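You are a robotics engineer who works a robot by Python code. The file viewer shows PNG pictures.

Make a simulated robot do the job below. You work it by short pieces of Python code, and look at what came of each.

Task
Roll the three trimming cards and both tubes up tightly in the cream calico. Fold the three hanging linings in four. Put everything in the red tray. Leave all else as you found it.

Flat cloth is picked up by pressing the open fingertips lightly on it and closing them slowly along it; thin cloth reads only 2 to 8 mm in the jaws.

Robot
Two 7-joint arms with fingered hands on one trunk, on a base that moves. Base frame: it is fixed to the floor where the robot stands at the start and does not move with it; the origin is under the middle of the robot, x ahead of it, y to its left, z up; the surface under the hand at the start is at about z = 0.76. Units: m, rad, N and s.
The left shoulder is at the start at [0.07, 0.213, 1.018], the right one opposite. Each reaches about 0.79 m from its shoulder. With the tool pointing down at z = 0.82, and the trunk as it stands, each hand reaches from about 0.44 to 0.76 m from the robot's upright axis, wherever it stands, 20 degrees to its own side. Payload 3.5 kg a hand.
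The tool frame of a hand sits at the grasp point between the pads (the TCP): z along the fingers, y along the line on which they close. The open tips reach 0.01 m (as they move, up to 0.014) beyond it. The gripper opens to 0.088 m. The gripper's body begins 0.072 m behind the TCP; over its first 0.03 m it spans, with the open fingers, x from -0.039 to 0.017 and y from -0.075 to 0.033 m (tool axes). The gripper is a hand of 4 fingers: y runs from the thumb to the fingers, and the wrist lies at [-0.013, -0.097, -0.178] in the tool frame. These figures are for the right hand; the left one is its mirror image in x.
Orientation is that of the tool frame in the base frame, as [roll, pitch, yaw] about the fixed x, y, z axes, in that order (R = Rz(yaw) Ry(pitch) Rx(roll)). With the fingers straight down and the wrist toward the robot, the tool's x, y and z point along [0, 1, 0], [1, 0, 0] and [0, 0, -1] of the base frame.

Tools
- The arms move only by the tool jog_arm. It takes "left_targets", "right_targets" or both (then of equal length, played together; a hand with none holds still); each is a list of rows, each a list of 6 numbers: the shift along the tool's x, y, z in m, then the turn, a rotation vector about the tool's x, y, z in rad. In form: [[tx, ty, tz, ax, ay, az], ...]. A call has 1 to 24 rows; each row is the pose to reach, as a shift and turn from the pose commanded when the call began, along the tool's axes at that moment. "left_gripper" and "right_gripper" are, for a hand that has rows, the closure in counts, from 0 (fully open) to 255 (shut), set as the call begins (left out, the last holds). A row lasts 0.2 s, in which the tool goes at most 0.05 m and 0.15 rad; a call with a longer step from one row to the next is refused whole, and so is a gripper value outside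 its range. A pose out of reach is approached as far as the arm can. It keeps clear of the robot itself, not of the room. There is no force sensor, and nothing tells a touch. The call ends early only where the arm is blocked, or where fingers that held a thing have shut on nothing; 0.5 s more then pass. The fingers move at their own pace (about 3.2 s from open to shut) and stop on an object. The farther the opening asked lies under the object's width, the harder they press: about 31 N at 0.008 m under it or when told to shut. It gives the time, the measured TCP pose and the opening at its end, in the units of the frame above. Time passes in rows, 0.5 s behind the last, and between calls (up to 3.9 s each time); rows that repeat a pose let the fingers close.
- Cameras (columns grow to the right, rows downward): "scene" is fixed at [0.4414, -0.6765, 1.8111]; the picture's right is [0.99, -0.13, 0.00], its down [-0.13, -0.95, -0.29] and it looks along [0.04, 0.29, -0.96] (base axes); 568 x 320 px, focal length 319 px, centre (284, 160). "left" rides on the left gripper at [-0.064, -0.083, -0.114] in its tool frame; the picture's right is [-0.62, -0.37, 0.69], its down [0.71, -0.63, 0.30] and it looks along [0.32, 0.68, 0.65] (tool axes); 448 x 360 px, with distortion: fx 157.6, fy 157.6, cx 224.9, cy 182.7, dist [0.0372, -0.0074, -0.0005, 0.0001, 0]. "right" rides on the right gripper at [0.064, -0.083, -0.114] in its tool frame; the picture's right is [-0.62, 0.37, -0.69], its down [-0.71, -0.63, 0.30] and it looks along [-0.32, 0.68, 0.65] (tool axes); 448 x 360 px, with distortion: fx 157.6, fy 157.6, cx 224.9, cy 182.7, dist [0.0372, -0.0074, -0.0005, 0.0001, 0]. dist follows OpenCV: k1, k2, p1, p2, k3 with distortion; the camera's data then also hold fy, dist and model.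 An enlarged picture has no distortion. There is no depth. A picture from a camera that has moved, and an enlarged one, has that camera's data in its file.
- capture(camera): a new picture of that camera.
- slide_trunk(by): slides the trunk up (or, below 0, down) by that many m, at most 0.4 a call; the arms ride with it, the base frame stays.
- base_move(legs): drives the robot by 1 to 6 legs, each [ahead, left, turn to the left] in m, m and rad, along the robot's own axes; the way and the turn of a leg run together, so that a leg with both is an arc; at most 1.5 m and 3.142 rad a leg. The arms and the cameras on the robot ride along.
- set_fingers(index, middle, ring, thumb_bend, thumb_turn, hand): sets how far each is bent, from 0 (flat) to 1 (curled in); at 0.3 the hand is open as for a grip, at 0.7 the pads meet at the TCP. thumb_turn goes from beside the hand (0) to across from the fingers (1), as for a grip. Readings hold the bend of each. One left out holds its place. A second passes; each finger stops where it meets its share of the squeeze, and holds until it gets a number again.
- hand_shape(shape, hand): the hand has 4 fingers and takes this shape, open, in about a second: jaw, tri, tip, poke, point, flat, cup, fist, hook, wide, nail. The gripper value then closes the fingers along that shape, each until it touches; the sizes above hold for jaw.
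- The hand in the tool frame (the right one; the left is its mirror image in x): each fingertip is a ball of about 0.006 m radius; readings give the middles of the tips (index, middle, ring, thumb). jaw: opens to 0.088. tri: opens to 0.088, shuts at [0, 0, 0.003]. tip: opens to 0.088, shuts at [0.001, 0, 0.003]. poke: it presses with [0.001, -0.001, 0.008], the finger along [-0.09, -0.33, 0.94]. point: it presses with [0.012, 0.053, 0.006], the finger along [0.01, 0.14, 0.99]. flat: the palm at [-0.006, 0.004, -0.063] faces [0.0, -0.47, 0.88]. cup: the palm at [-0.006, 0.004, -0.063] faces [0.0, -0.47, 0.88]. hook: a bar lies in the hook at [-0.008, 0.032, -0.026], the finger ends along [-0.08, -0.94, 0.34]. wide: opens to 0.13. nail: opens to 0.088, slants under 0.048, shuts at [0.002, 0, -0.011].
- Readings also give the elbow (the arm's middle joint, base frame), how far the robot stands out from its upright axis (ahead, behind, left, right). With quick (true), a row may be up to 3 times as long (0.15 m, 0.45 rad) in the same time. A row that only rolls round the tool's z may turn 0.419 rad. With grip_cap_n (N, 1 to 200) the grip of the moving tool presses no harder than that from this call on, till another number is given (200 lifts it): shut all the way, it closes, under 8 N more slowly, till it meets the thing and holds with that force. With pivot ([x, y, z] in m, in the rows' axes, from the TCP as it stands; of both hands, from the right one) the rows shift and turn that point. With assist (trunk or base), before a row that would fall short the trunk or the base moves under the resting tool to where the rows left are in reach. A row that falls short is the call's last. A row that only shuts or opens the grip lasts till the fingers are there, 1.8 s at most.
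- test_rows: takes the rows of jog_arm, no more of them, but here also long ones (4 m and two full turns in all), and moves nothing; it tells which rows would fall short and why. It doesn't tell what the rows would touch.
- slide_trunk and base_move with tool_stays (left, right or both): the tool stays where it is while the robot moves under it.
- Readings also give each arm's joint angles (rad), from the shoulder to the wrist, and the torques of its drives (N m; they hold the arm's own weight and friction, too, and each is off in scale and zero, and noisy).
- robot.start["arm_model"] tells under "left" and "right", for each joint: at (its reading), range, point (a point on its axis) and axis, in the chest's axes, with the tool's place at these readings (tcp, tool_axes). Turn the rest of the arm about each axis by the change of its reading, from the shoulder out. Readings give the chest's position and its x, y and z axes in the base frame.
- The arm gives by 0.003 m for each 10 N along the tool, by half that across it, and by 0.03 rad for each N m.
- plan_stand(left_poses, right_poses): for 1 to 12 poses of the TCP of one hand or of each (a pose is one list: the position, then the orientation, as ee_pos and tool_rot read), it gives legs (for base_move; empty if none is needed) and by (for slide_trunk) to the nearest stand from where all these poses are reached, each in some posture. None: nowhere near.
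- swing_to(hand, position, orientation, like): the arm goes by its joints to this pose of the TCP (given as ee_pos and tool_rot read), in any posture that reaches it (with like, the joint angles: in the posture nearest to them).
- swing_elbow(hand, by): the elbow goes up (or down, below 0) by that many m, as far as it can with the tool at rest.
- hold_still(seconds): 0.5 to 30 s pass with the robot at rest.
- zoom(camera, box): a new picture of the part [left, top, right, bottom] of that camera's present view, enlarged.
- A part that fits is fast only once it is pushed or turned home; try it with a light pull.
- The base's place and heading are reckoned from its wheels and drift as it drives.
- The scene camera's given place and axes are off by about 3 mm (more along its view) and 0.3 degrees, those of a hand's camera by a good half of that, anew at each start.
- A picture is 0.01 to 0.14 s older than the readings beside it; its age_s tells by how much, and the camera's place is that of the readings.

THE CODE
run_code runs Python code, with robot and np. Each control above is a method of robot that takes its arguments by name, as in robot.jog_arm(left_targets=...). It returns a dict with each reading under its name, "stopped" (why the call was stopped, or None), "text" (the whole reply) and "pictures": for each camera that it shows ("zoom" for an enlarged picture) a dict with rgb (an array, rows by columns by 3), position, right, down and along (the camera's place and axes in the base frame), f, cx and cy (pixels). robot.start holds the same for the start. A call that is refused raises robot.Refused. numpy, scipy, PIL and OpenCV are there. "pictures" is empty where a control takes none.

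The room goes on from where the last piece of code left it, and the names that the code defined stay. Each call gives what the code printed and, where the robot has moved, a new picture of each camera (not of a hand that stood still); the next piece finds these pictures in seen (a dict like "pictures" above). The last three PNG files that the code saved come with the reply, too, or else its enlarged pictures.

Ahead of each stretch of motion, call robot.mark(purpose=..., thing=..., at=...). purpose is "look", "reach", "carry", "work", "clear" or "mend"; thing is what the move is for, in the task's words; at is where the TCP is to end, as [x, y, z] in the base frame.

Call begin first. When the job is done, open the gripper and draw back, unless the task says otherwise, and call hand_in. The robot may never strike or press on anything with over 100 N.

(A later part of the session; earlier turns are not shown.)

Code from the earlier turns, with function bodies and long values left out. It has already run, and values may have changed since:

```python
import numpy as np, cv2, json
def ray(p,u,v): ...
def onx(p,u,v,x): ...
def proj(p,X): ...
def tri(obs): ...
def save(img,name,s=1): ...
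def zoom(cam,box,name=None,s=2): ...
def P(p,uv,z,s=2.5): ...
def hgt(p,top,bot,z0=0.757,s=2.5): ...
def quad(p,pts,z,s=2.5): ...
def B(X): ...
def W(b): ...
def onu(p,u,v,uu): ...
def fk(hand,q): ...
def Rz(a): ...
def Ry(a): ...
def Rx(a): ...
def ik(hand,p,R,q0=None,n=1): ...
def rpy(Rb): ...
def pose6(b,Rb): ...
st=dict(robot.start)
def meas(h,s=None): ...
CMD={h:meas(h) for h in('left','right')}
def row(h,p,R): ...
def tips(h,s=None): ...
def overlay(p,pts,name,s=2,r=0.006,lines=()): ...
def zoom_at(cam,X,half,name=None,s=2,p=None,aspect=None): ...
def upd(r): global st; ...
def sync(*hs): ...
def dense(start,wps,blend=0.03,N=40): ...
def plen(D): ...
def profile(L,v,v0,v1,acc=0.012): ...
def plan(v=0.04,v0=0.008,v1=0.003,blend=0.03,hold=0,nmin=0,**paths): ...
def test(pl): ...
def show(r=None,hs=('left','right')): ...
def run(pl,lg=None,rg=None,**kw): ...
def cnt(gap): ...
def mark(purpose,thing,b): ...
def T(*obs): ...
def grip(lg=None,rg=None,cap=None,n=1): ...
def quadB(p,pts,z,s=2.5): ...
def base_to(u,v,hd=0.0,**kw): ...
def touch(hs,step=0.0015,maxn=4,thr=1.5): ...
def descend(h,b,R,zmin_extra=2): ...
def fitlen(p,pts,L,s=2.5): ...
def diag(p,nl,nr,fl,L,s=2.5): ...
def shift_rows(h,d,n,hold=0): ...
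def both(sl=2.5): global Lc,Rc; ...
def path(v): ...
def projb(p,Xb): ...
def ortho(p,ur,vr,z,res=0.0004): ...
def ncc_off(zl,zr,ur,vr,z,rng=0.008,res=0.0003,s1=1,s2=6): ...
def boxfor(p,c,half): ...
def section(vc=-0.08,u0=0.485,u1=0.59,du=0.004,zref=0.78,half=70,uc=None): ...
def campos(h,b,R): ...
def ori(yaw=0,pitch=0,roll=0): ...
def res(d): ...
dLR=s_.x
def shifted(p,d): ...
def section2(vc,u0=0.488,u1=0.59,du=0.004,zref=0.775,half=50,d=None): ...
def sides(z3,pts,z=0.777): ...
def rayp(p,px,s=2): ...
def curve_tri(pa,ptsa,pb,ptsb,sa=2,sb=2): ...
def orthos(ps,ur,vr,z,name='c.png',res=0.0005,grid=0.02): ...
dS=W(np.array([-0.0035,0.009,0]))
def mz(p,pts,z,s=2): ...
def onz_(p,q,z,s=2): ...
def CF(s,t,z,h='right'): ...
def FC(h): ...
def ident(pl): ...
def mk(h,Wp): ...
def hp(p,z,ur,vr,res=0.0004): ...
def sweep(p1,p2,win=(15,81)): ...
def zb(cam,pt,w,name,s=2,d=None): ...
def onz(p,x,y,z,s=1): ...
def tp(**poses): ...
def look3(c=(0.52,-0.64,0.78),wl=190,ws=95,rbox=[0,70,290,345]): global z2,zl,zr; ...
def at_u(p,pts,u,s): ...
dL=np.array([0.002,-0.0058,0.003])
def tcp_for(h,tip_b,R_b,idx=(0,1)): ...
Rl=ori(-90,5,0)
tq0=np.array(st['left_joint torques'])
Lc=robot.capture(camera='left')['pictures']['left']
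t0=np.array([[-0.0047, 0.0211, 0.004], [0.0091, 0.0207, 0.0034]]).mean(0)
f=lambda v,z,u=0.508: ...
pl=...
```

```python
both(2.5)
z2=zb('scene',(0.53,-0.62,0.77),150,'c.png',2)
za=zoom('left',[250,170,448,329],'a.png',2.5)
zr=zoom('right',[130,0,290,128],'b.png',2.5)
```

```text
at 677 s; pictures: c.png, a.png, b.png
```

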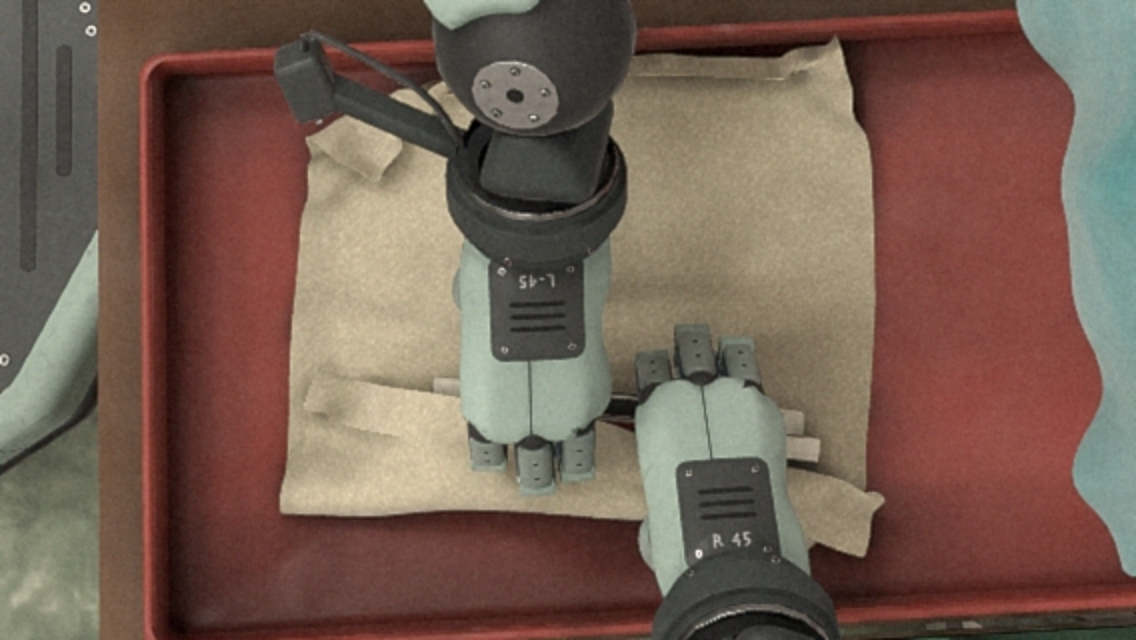

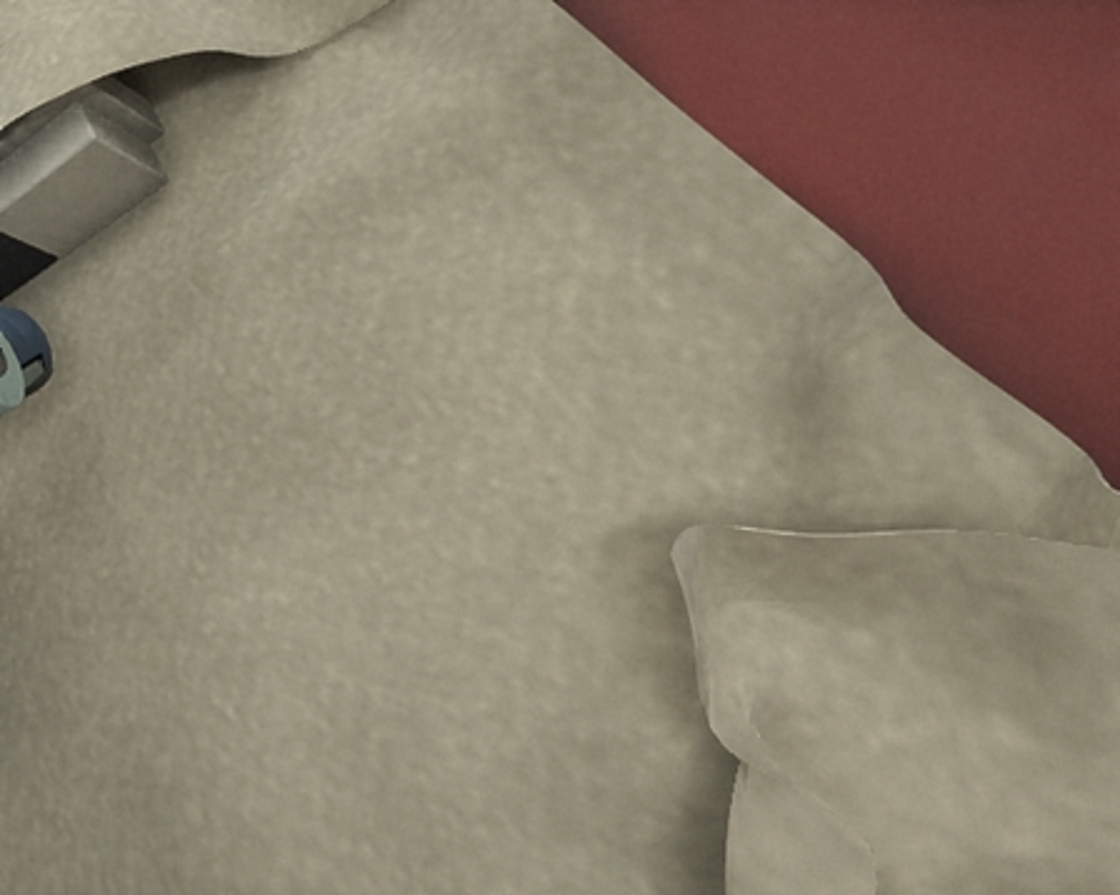

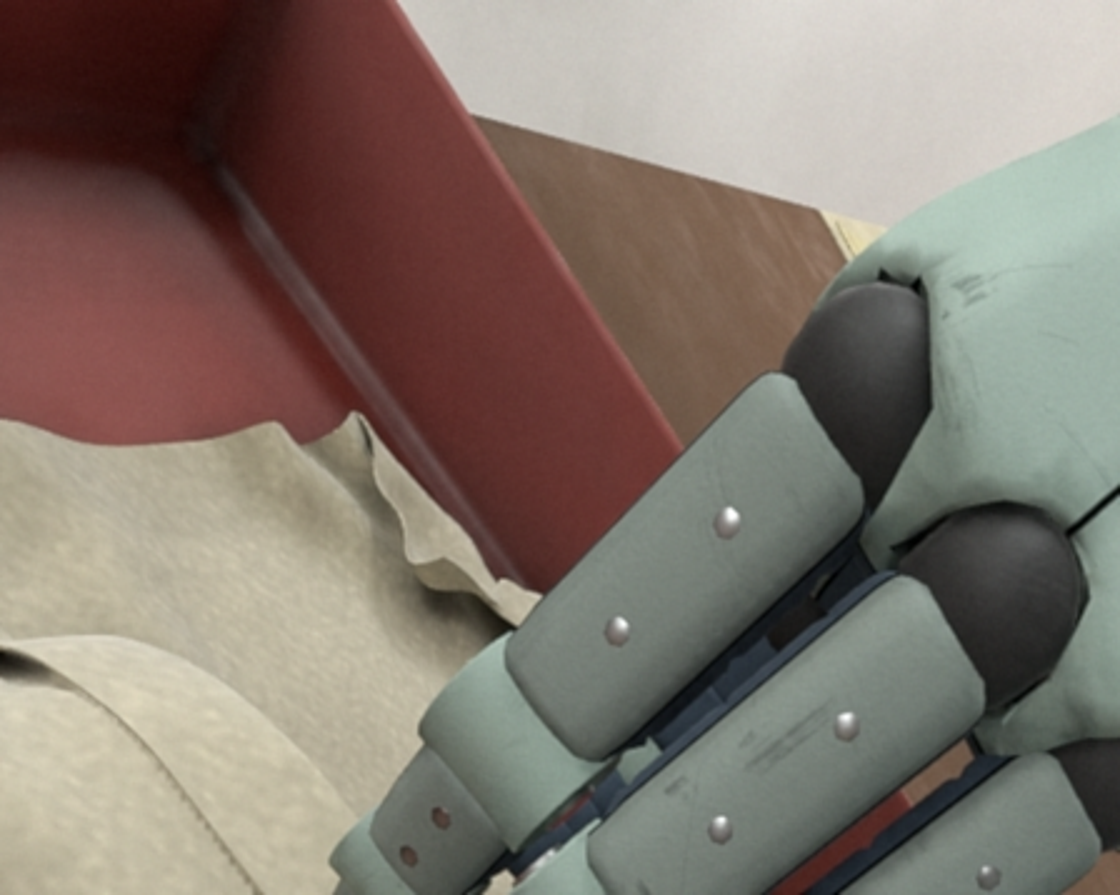

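```python
zs=zb('scene',(0.50,-0.56,0.77),90,'a.png',2)
orthos([shifted(zs,dS),shifted(Lc,dLR)],(0.38,0.66),(-0.60,-0.49),0.768,res=0.0004,grid=0.01)
zq=zoom('left',[328,240,448,336],'b.png',2.5)
print(dS,dLR)
```

```text
[-0.0027  0.0093  0.    ] [ 0.0012 -0.0058  0.0041]
at 680 s; pictures: a.png, c.png, b.png
```

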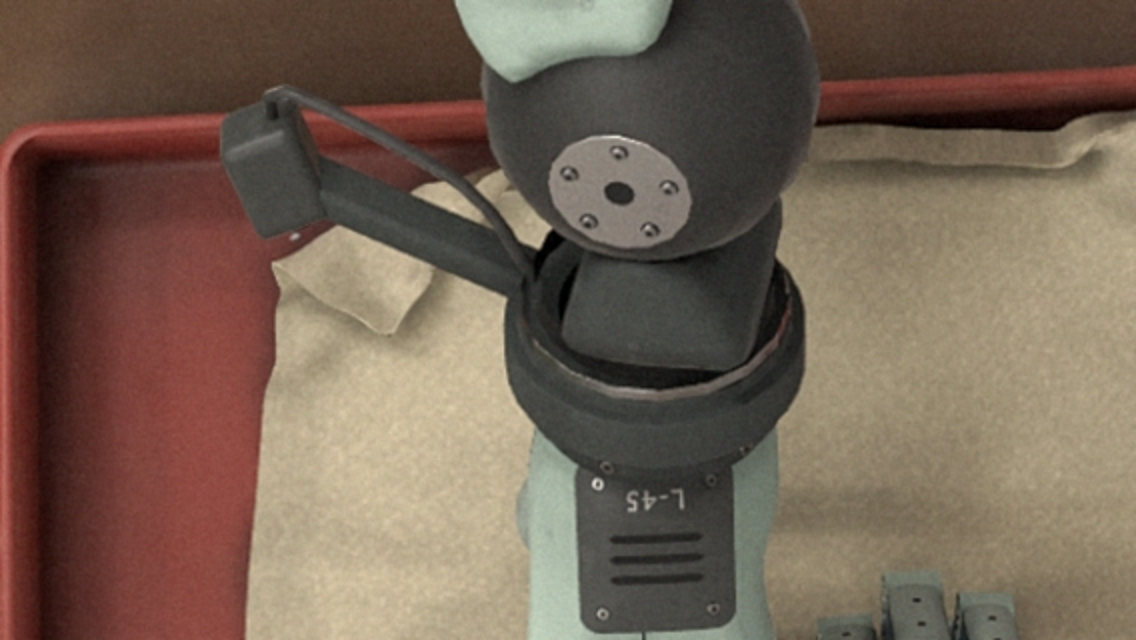

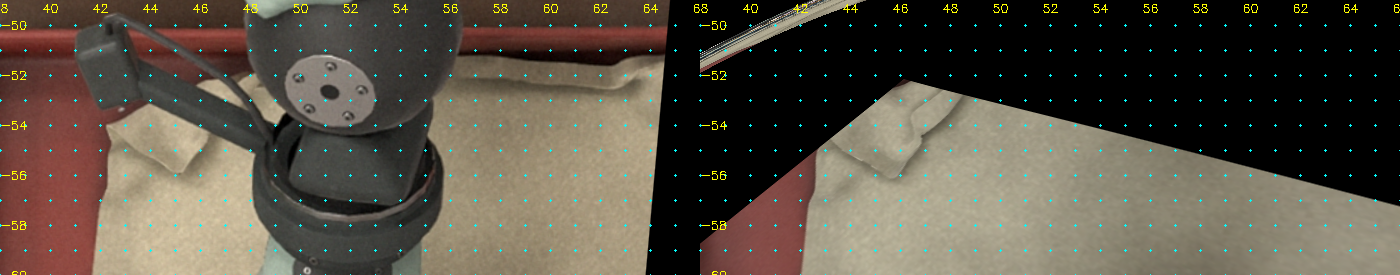

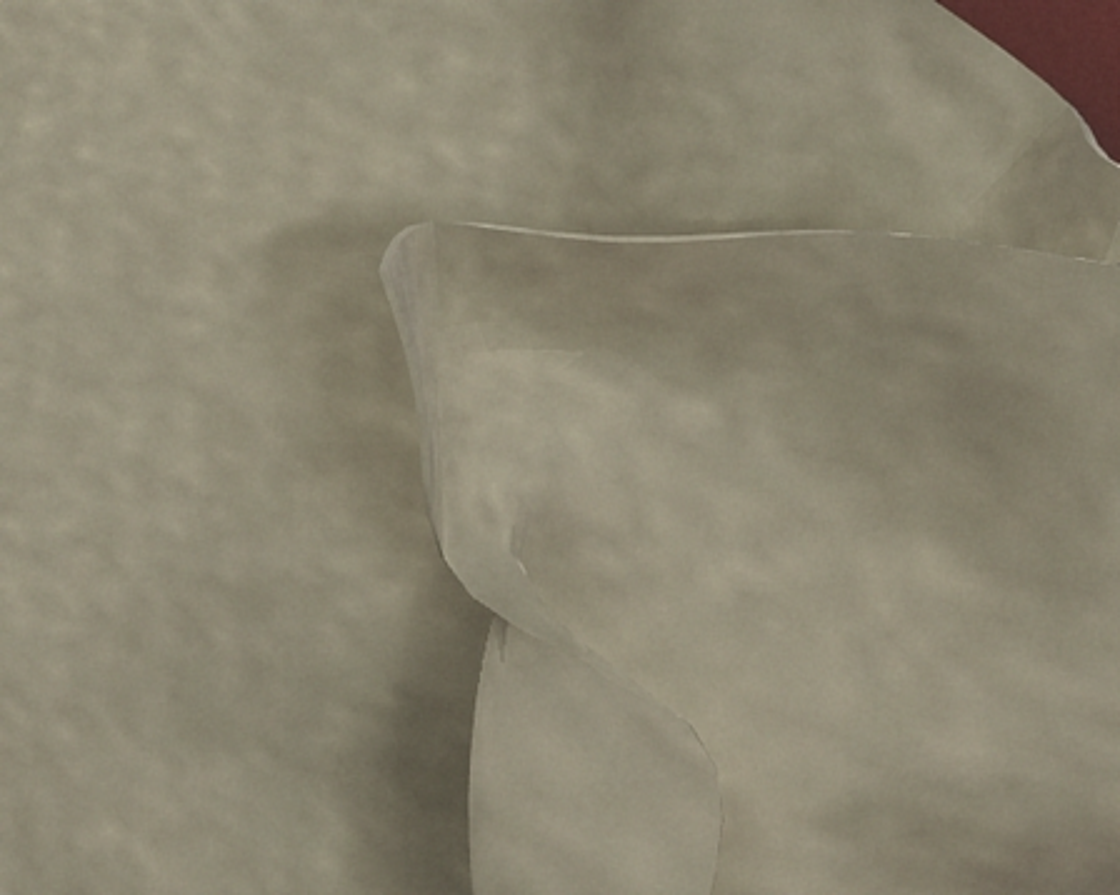

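```python
pr=B(CMD['right'][0]);plf=B(CMD['left'][0])
pr2=pr+[0,-0.008,0];pl2=plf+[-0.001,-0.0135,0]
mark('carry','calico bundle: slide it clear of the left wall',pr2)
pl=plan(v=0.004,v0=0.003,v1=0.002,left=[(pl2,Rl)],right=[(pr2,ori(93,3,0))])
r=run(pl); print(st['left_fingertips'],st['right_fingertips'])
look3(wl=160,ws=150,c=(0.53,-0.62,0.78))
```

```text
left B [ 0.5043 -0.6462  0.7974] err mm [1.5 0.4 1.7] rot [-0.1 -0.2 -0. ] gap 0.0299 q [ 1.62 -0.25  0.65  1.09 -0.08 -0.35 -1.32]
right B [ 0.5684 -0.6802  0.7769] err mm [ 0.4 -0.2 -0.3] rot [ 0.2  0.  -0. ] gap 0.0382 q [ 1.59  0.55  0.62  1.08  0.02 -0.88 -2.05]
t 681.9 chest [-0.0036, -0.4706, 1.1646] stopped None
[[-0.0051, 0.021, 0.0027], [0.0093, 0.0202, 0.0025], [0.0222, 0.0223, -0.0001], [0.0, -0.0219, 0.0025]] [[0.0053, 0.0243, 0.0041], [-0.0093, 0.0234, 0.0028], [-0.0239, 0.0215, 0.0], [0.0009, -0.0289, 0.0029]]
at 684 s; pictures: scene, right, left, a.png, b.png, c.png
```

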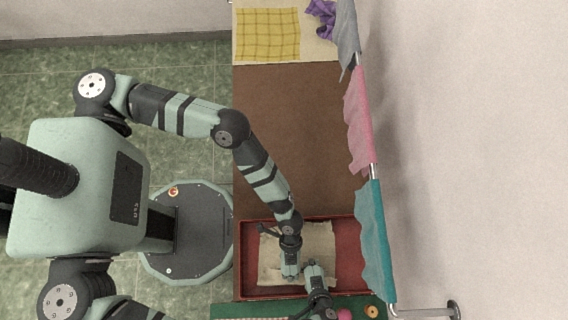

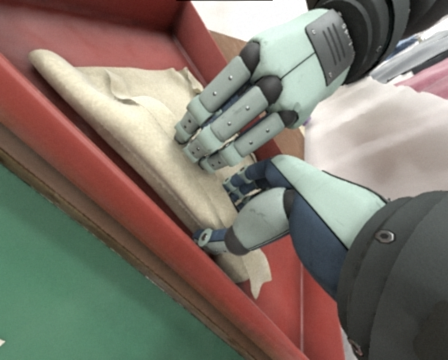

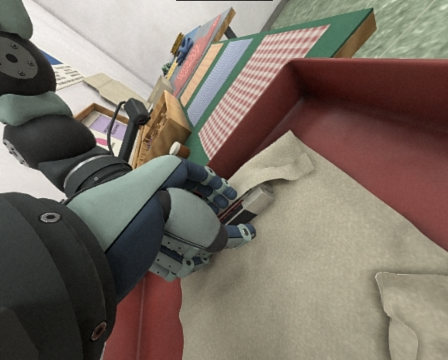

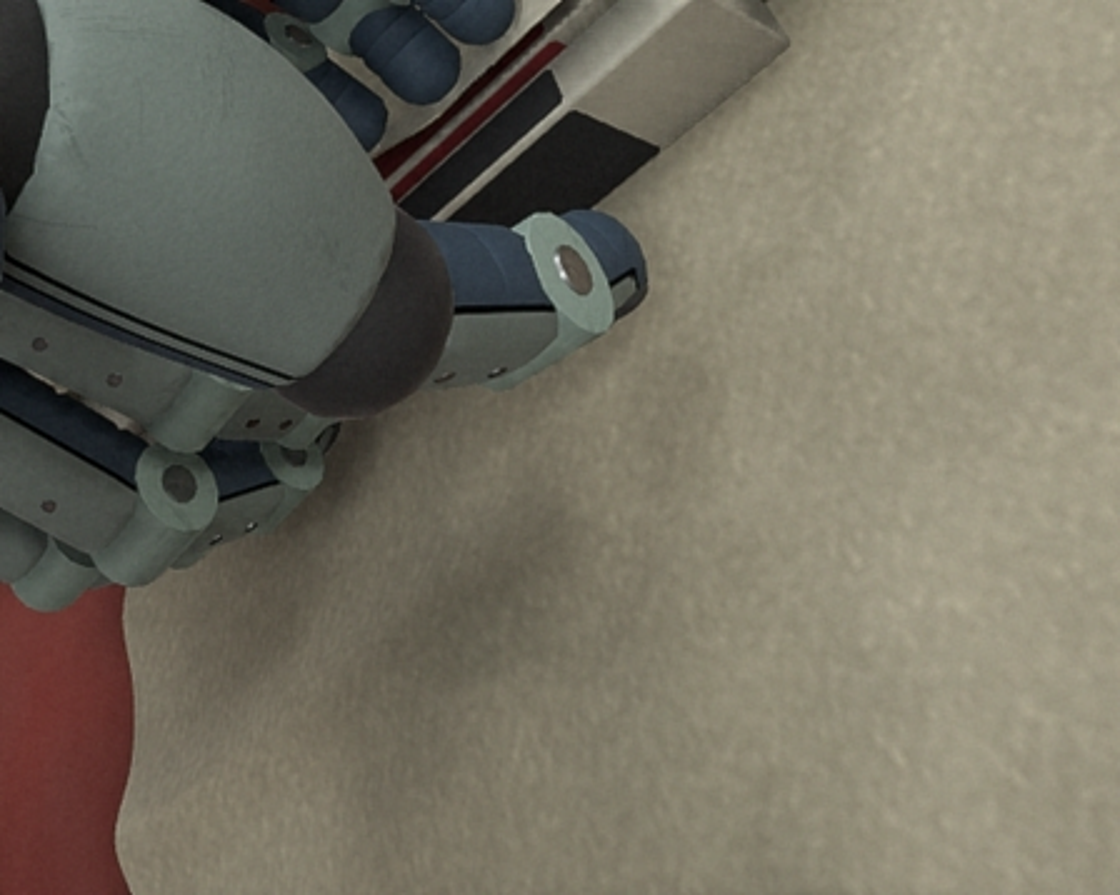

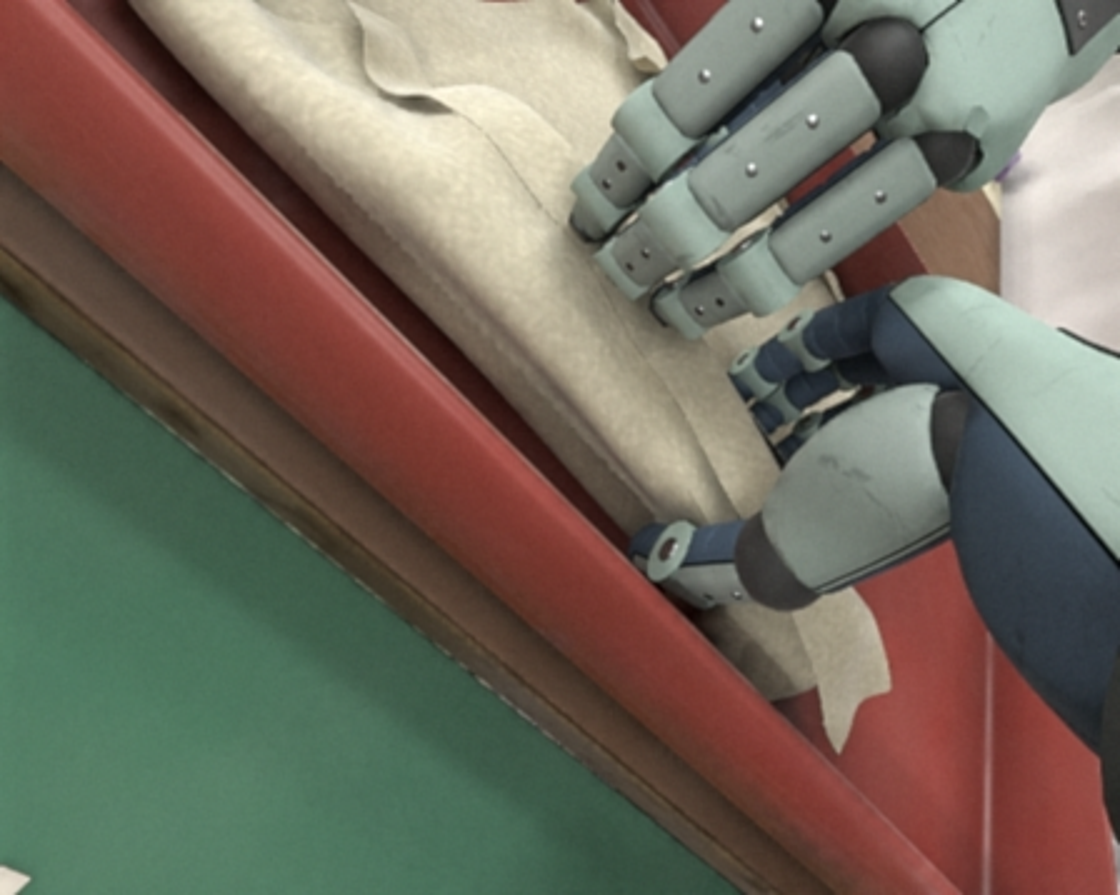

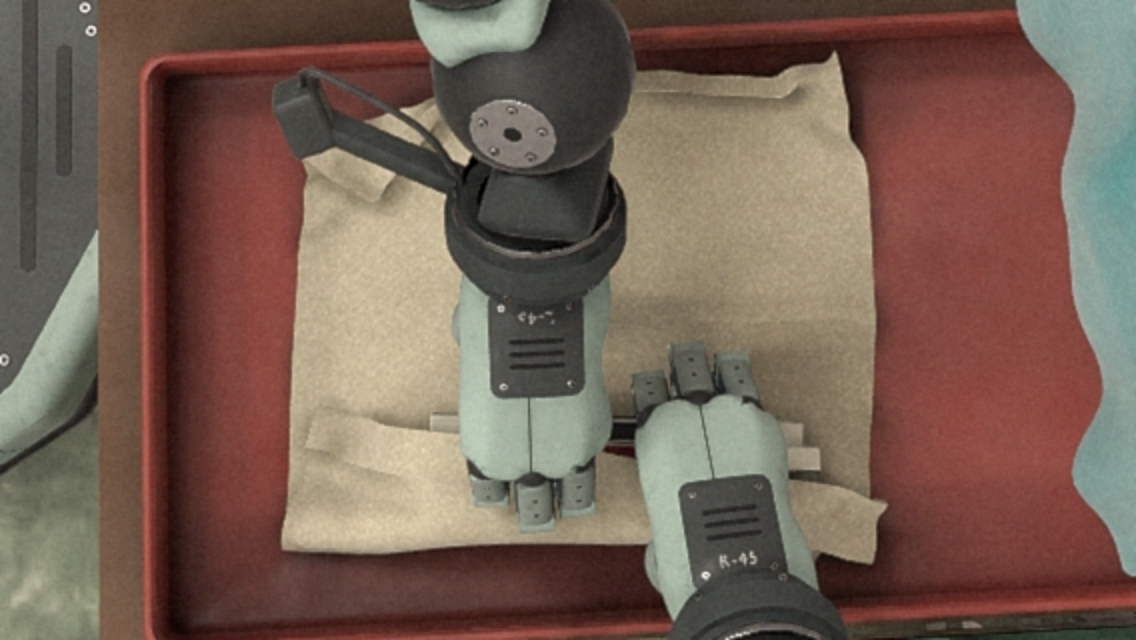

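```python
p0=B(CMD['left'][0])
tg=np.array([0.468,-0.545,0.795])
pl=plan(v=0.04,v0=0.005,v1=0.006,blend=0.015,left=[(p0+[0,0,0.02],Rl,0.008),((0.478,-0.585,0.825),ori(-35,3,0),0.03),(tg,ori(8,2,0))])
t=test(pl);print(len(pl['left']))
```

```text
17 rows: every row is in reach
17
at 686 s; pictures: scene
```

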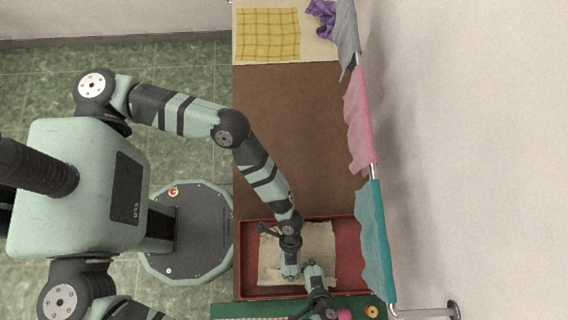

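```python
tg=np.array([0.468,-0.546,0.803])
pl=plan(v=0.04,v0=0.005,v1=0.006,blend=0.015,left=[(p0+[0,0,0.02],Rl,0.008),((0.478,-0.585,0.825),ori(-35,3,0),0.03),(tg,ori(8,2,0))])
mark('reach','calico: outer hem',tg)
r=run(pl,lg=cnt(0.034)); print(st['left_fingertips'])
both()
zl=zb('left',(0.48,-0.54,0.77),170,'a.png',2.5)
z2=zb('scene',(0.53,-0.62,0.78),150,'c.png',2)
zr=zoom('right',[40,10,280,203],'b.png',2.5)
```

```text
left B [ 0.469  -0.5455  0.8019] err mm [ 1.   0.5 -1.1] rot [ 0.  -0.1  0.1] gap 0.0338 q [ 1.62 -0.35  1.01  1.53  1.32  0.54  0.54]
t 689.8 chest [-0.0032, -0.4714, 1.165] stopped None
[[-0.0044, 0.023, 0.0025], [0.0095, 0.0229, 0.0038], [0.0229, 0.0228, 0.0005], [-0.0003, -0.0237, 0.0027]]
at 692 s; pictures: scene, left, a.png, c.png, b.png
```

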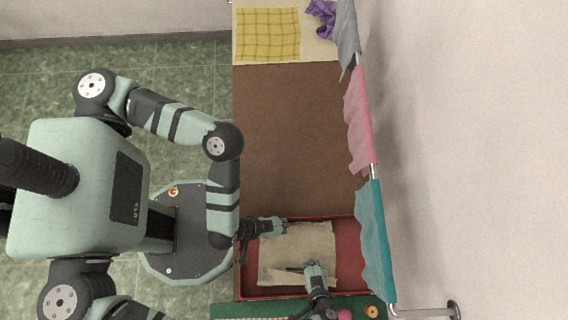

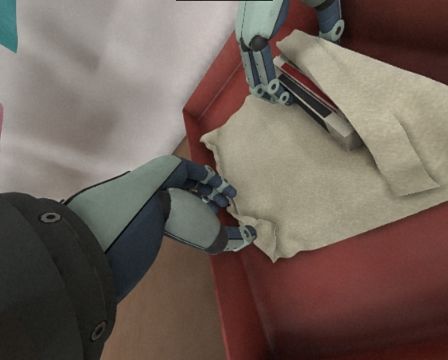

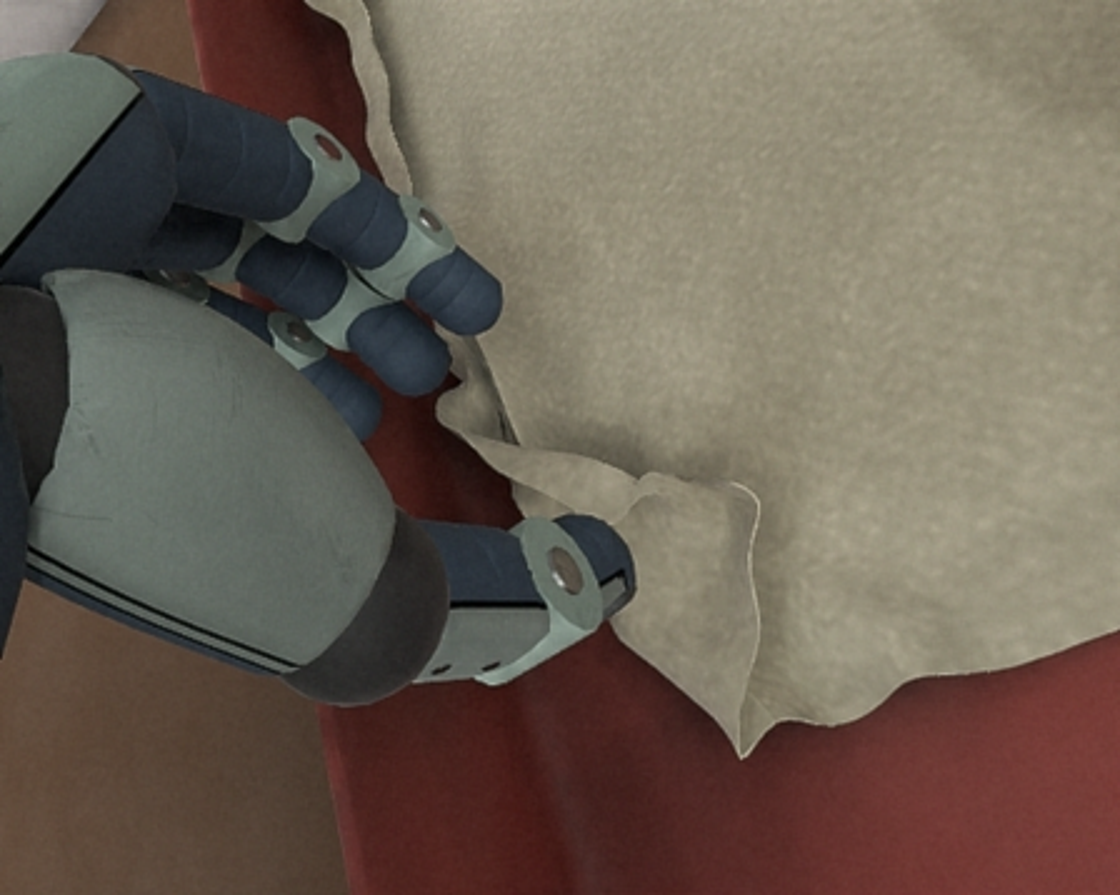

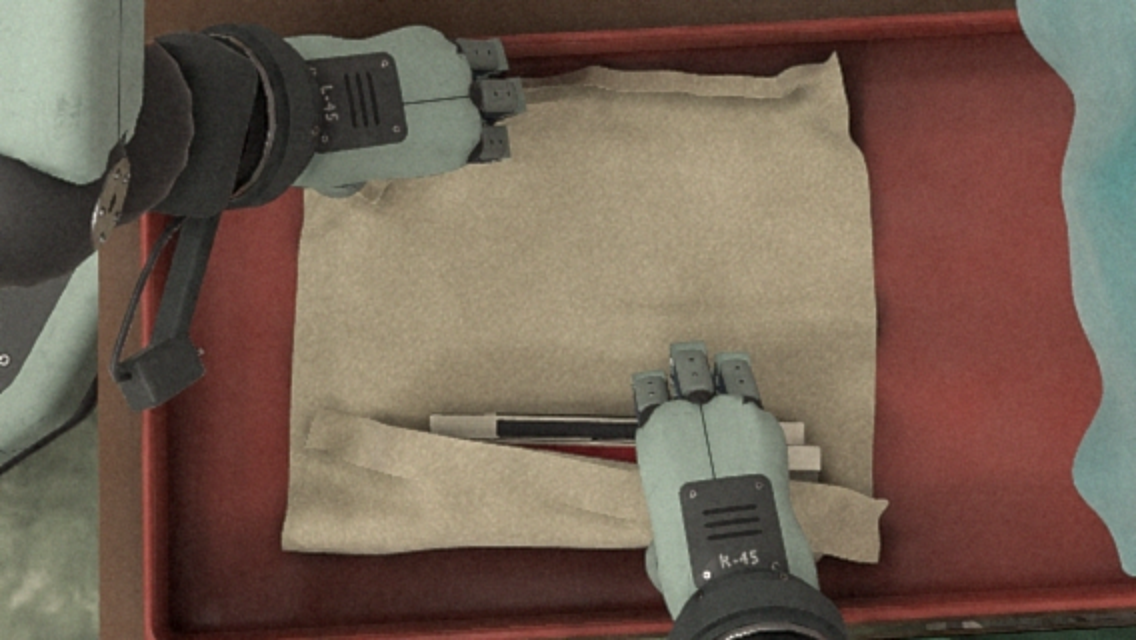

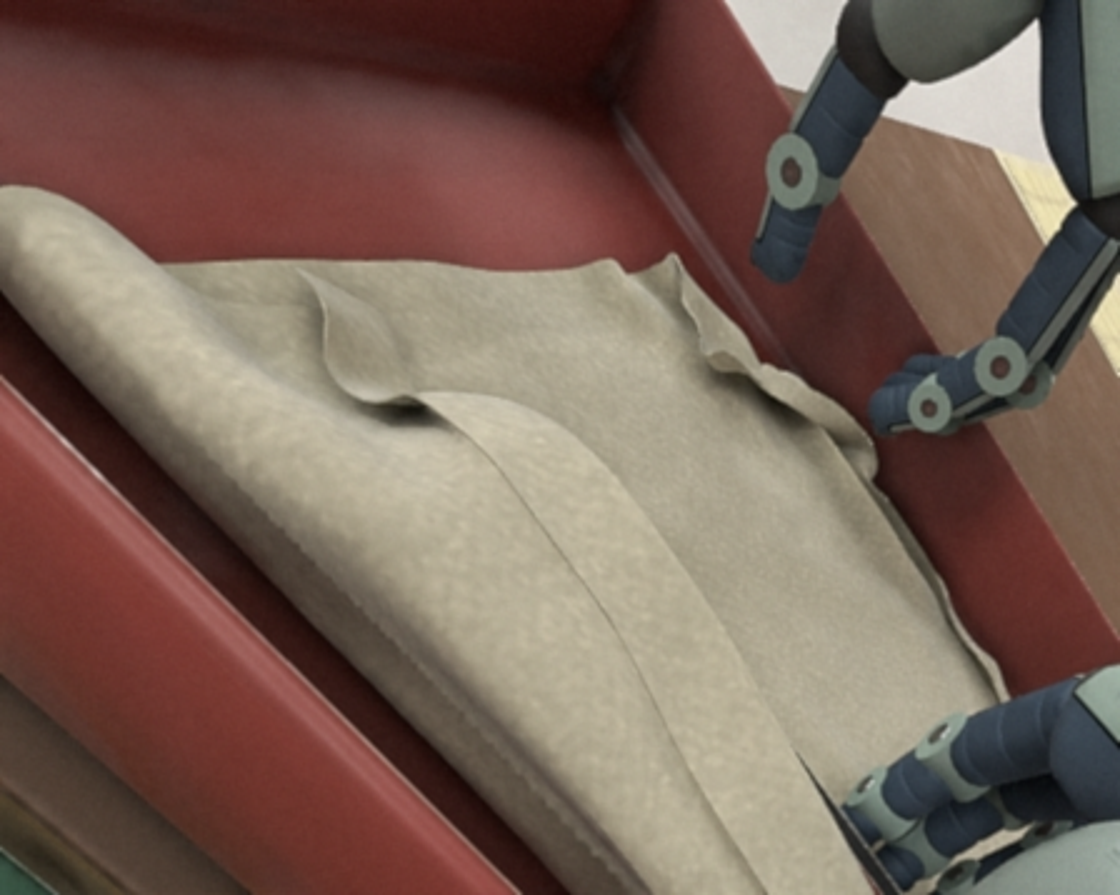

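```python
zlS=shifted(zl,dLR)
for n,a,b in [('sidefold',(742,757),(672,255)),('tip',(748,490),(703,355)),('kink',(645,476),(752,372)),('loop',(438,408),(875,455))]:
    print(n,T((zlS,*a,2.5),(zr,*b,2.5)))
orthos([zlS,zr],(0.41,0.61),(-0.60,-0.49),0.766,res=0.0003,grid=0.01)
zr2=zoom('right',[170,55,260,127],'b.png',2.5)
```

```text
sidefold (array([ 0.4252, -0.549 ,  0.7718]), array([0.0001, 0.0001]))
tip (array([ 0.4544, -0.5698,  0.774 ]), array([0.0012, 0.0012]))
kink (array([ 0.4637, -0.557 ,  0.7767]), array([0.0017, 0.0017]))
loop (array([ 0.5   , -0.5225,  0.7775]), array([0.0013, 0.0013]))
at 694 s; pictures: c.png, b.png
```

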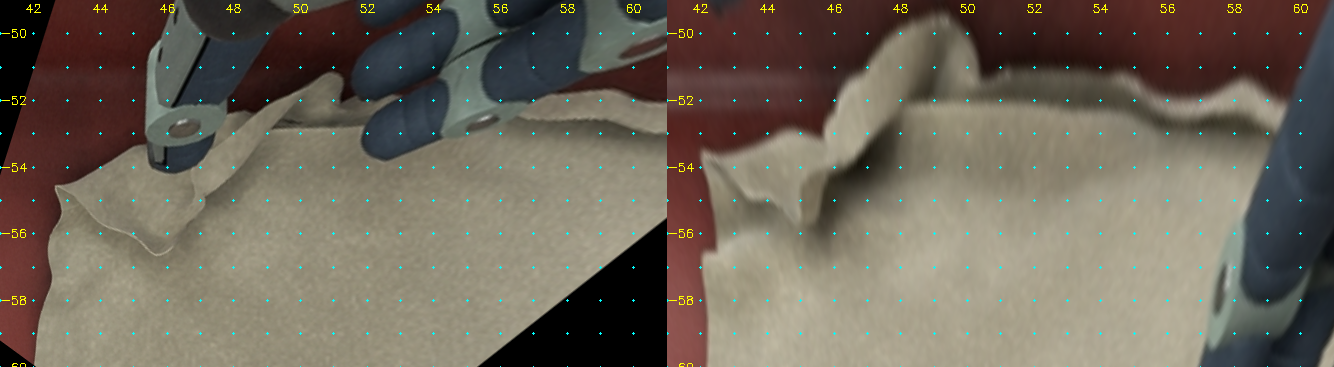

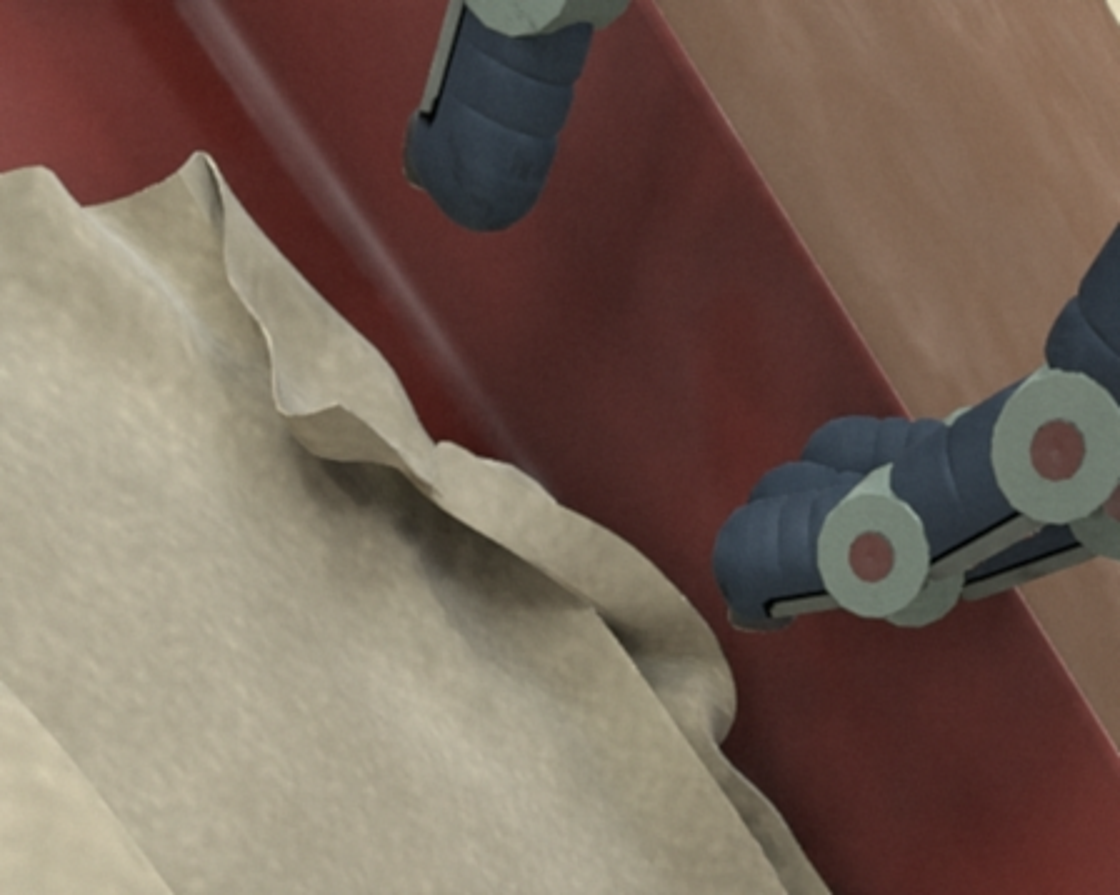

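```python
tp=B(tips('left'))+dL
print(tp)
for q in tp: print(np.array(projb(zr2,q))*2.5)
zs=zb('scene',(0.49,-0.54,0.80),54,'a.png',2)
for q in tp: print(np.array(projb(shifted(zs,dS),q))*2)
```

```text
[[ 0.4945 -0.5524  0.8032]
 [ 0.4925 -0.5387  0.8019]
 [ 0.4904 -0.5254  0.8052]
 [ 0.4477 -0.555   0.8013]]
[791.0755 548.8863]
[811.5178 516.6212]
[858.7767 459.9583]
[489.1241 140.3884]
[609.09   411.8288]
[591.4888 319.6097]
[573.3422 228.7572]
[297.4475 445.1733]
at 696 s; pictures: a.png
```

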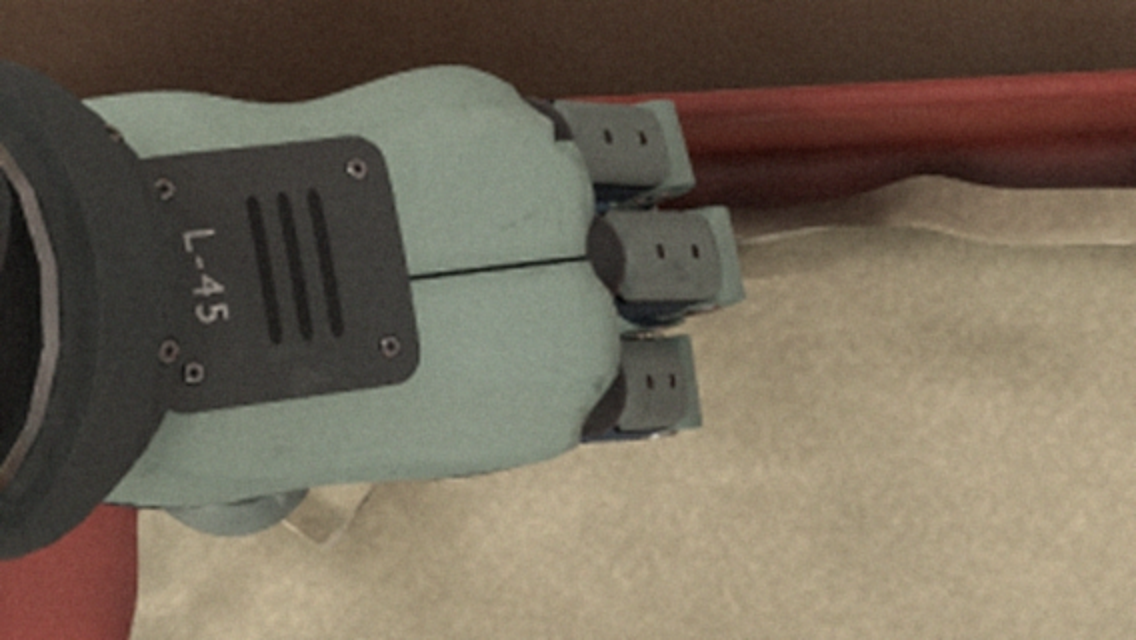

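```python
Rp=ori(-12,1,0)
tg=np.array([0.4765,-0.5402,0.7725])
mark('reach','calico: outer hem',tg-[0,0,0.004])
pl=plan(v=0.02,v0=0.008,v1=0.003,blend=0.008,left=[(tg+[0,0,0.022],Rp),(tg,Rp)])
r=run(pl)
r=touch(['left'],0.0016,4,thr=1.8)
both()
zl=zb('left',(0.48,-0.54,0.77),120,'a.png',2.5)
zr2=zoom('right',[150,45,250,125],'b.png',2.5)
```

```text
left B [ 0.4773 -0.5401  0.7723] err mm [ 0.8  0.1 -0.2] rot [ 0.3 -0.1  0. ] gap 0.034 q [ 1.63 -0.2   0.89  1.63  0.91  0.65  0.04]
t 698.1 chest [-0.0032, -0.4711, 1.1652] stopped None
left z 0.772 lag 1.3 dtau [-1.9 -0.6 -0.9 -0.5 -0.1 -0.2 -0.1] [[-0.0044, 0.023, 0.0025], [0.0095, 0.0229, 0.0038], [0.0229, 0.0228, 0.0005], [-0.0003, -0.0237, 0.0027]]
at 700 s; pictures: scene, left, a.png, b.png
```

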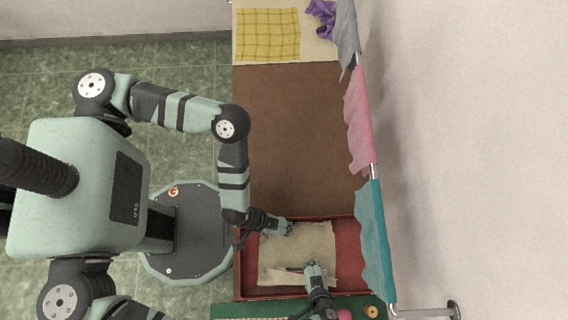

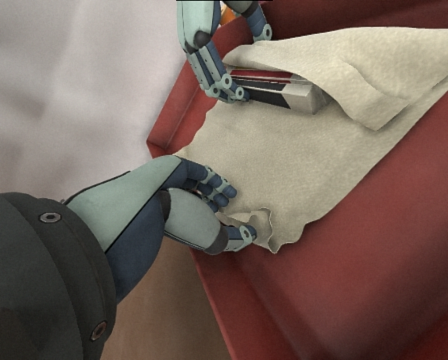

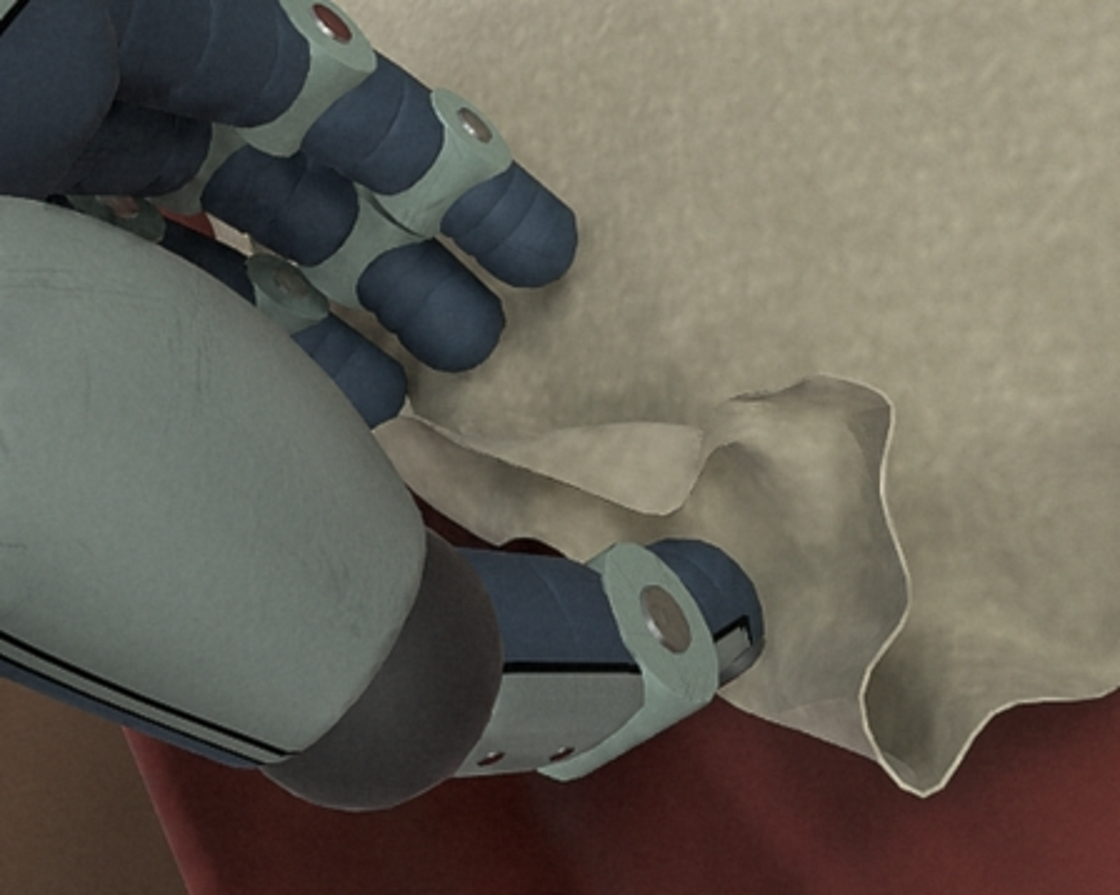

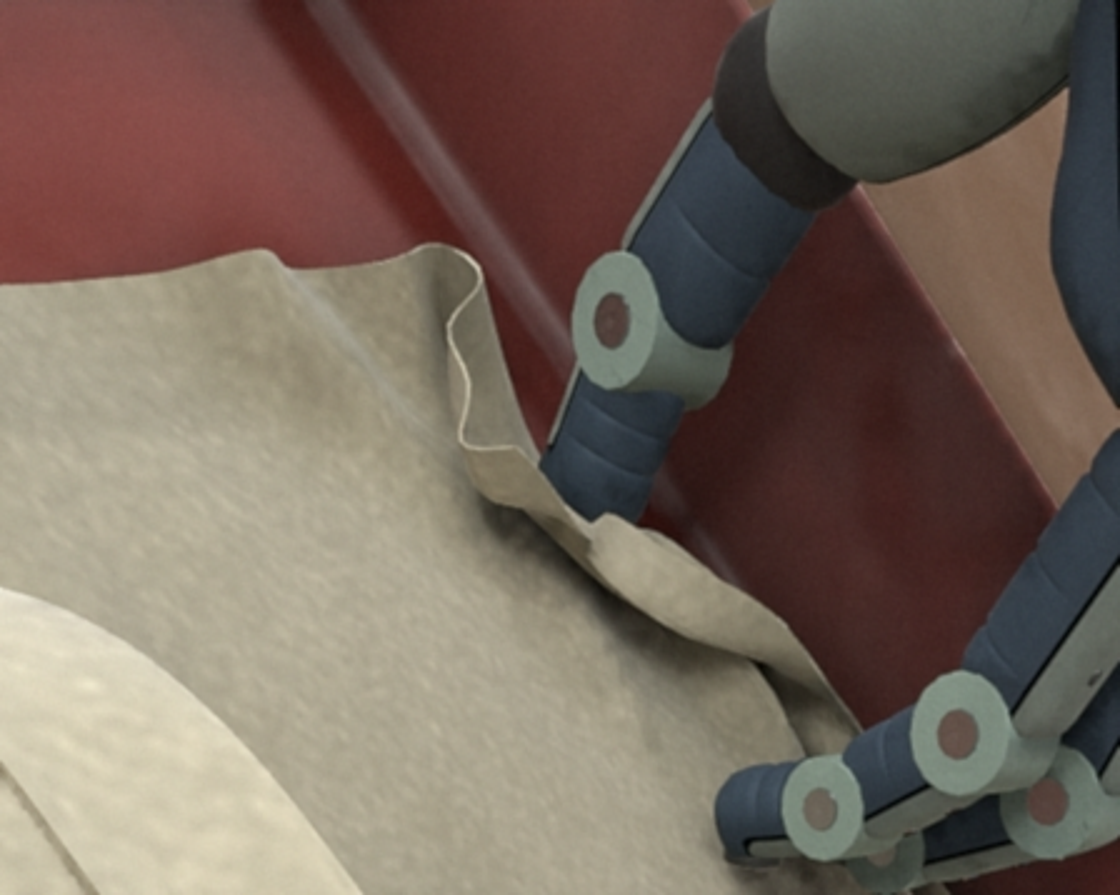

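```python
p=B(CMD['left'][0]);Rp=ori(-12,-2.5,0)
pl=plan(v=0.004,v0=0.002,v1=0.002,left=[(p+[0,0,-0.0007],Rp)],hold=5)
r=run(pl,lg=255,grip_cap_n=7)
print(st['left_fingertips'],st['right_fingertips'])
both()
zl=zb('left',(0.48,-0.54,0.77),120,'a.png',2.5)
zr2=zoom('right',[150,45,250,125],'b.png',2.5)
```

```text
left B [ 0.4778 -0.5401  0.7721] err mm [1.3 0.1 1.9] rot [ 0.2 -0.3  0.2] gap 0.0 q [ 1.63 -0.19  0.9   1.6   0.9   0.56  0.01]
t 704.4 chest [-0.0037, -0.4711, 1.1651] stopped None
[[-0.0064, 0.0035, 0.0043], [0.0106, 0.0016, 0.004], [0.0229, -0.0011, 0.0003], [0.0008, -0.0088, 0.0041]] [[0.0053, 0.0243, 0.0041], [-0.0093, 0.0234, 0.0028], [-0.0239, 0.0215, 0.0], [0.0012, -0.0278, 0.0026]]
at 706 s; pictures: scene, left, a.png, b.png
```

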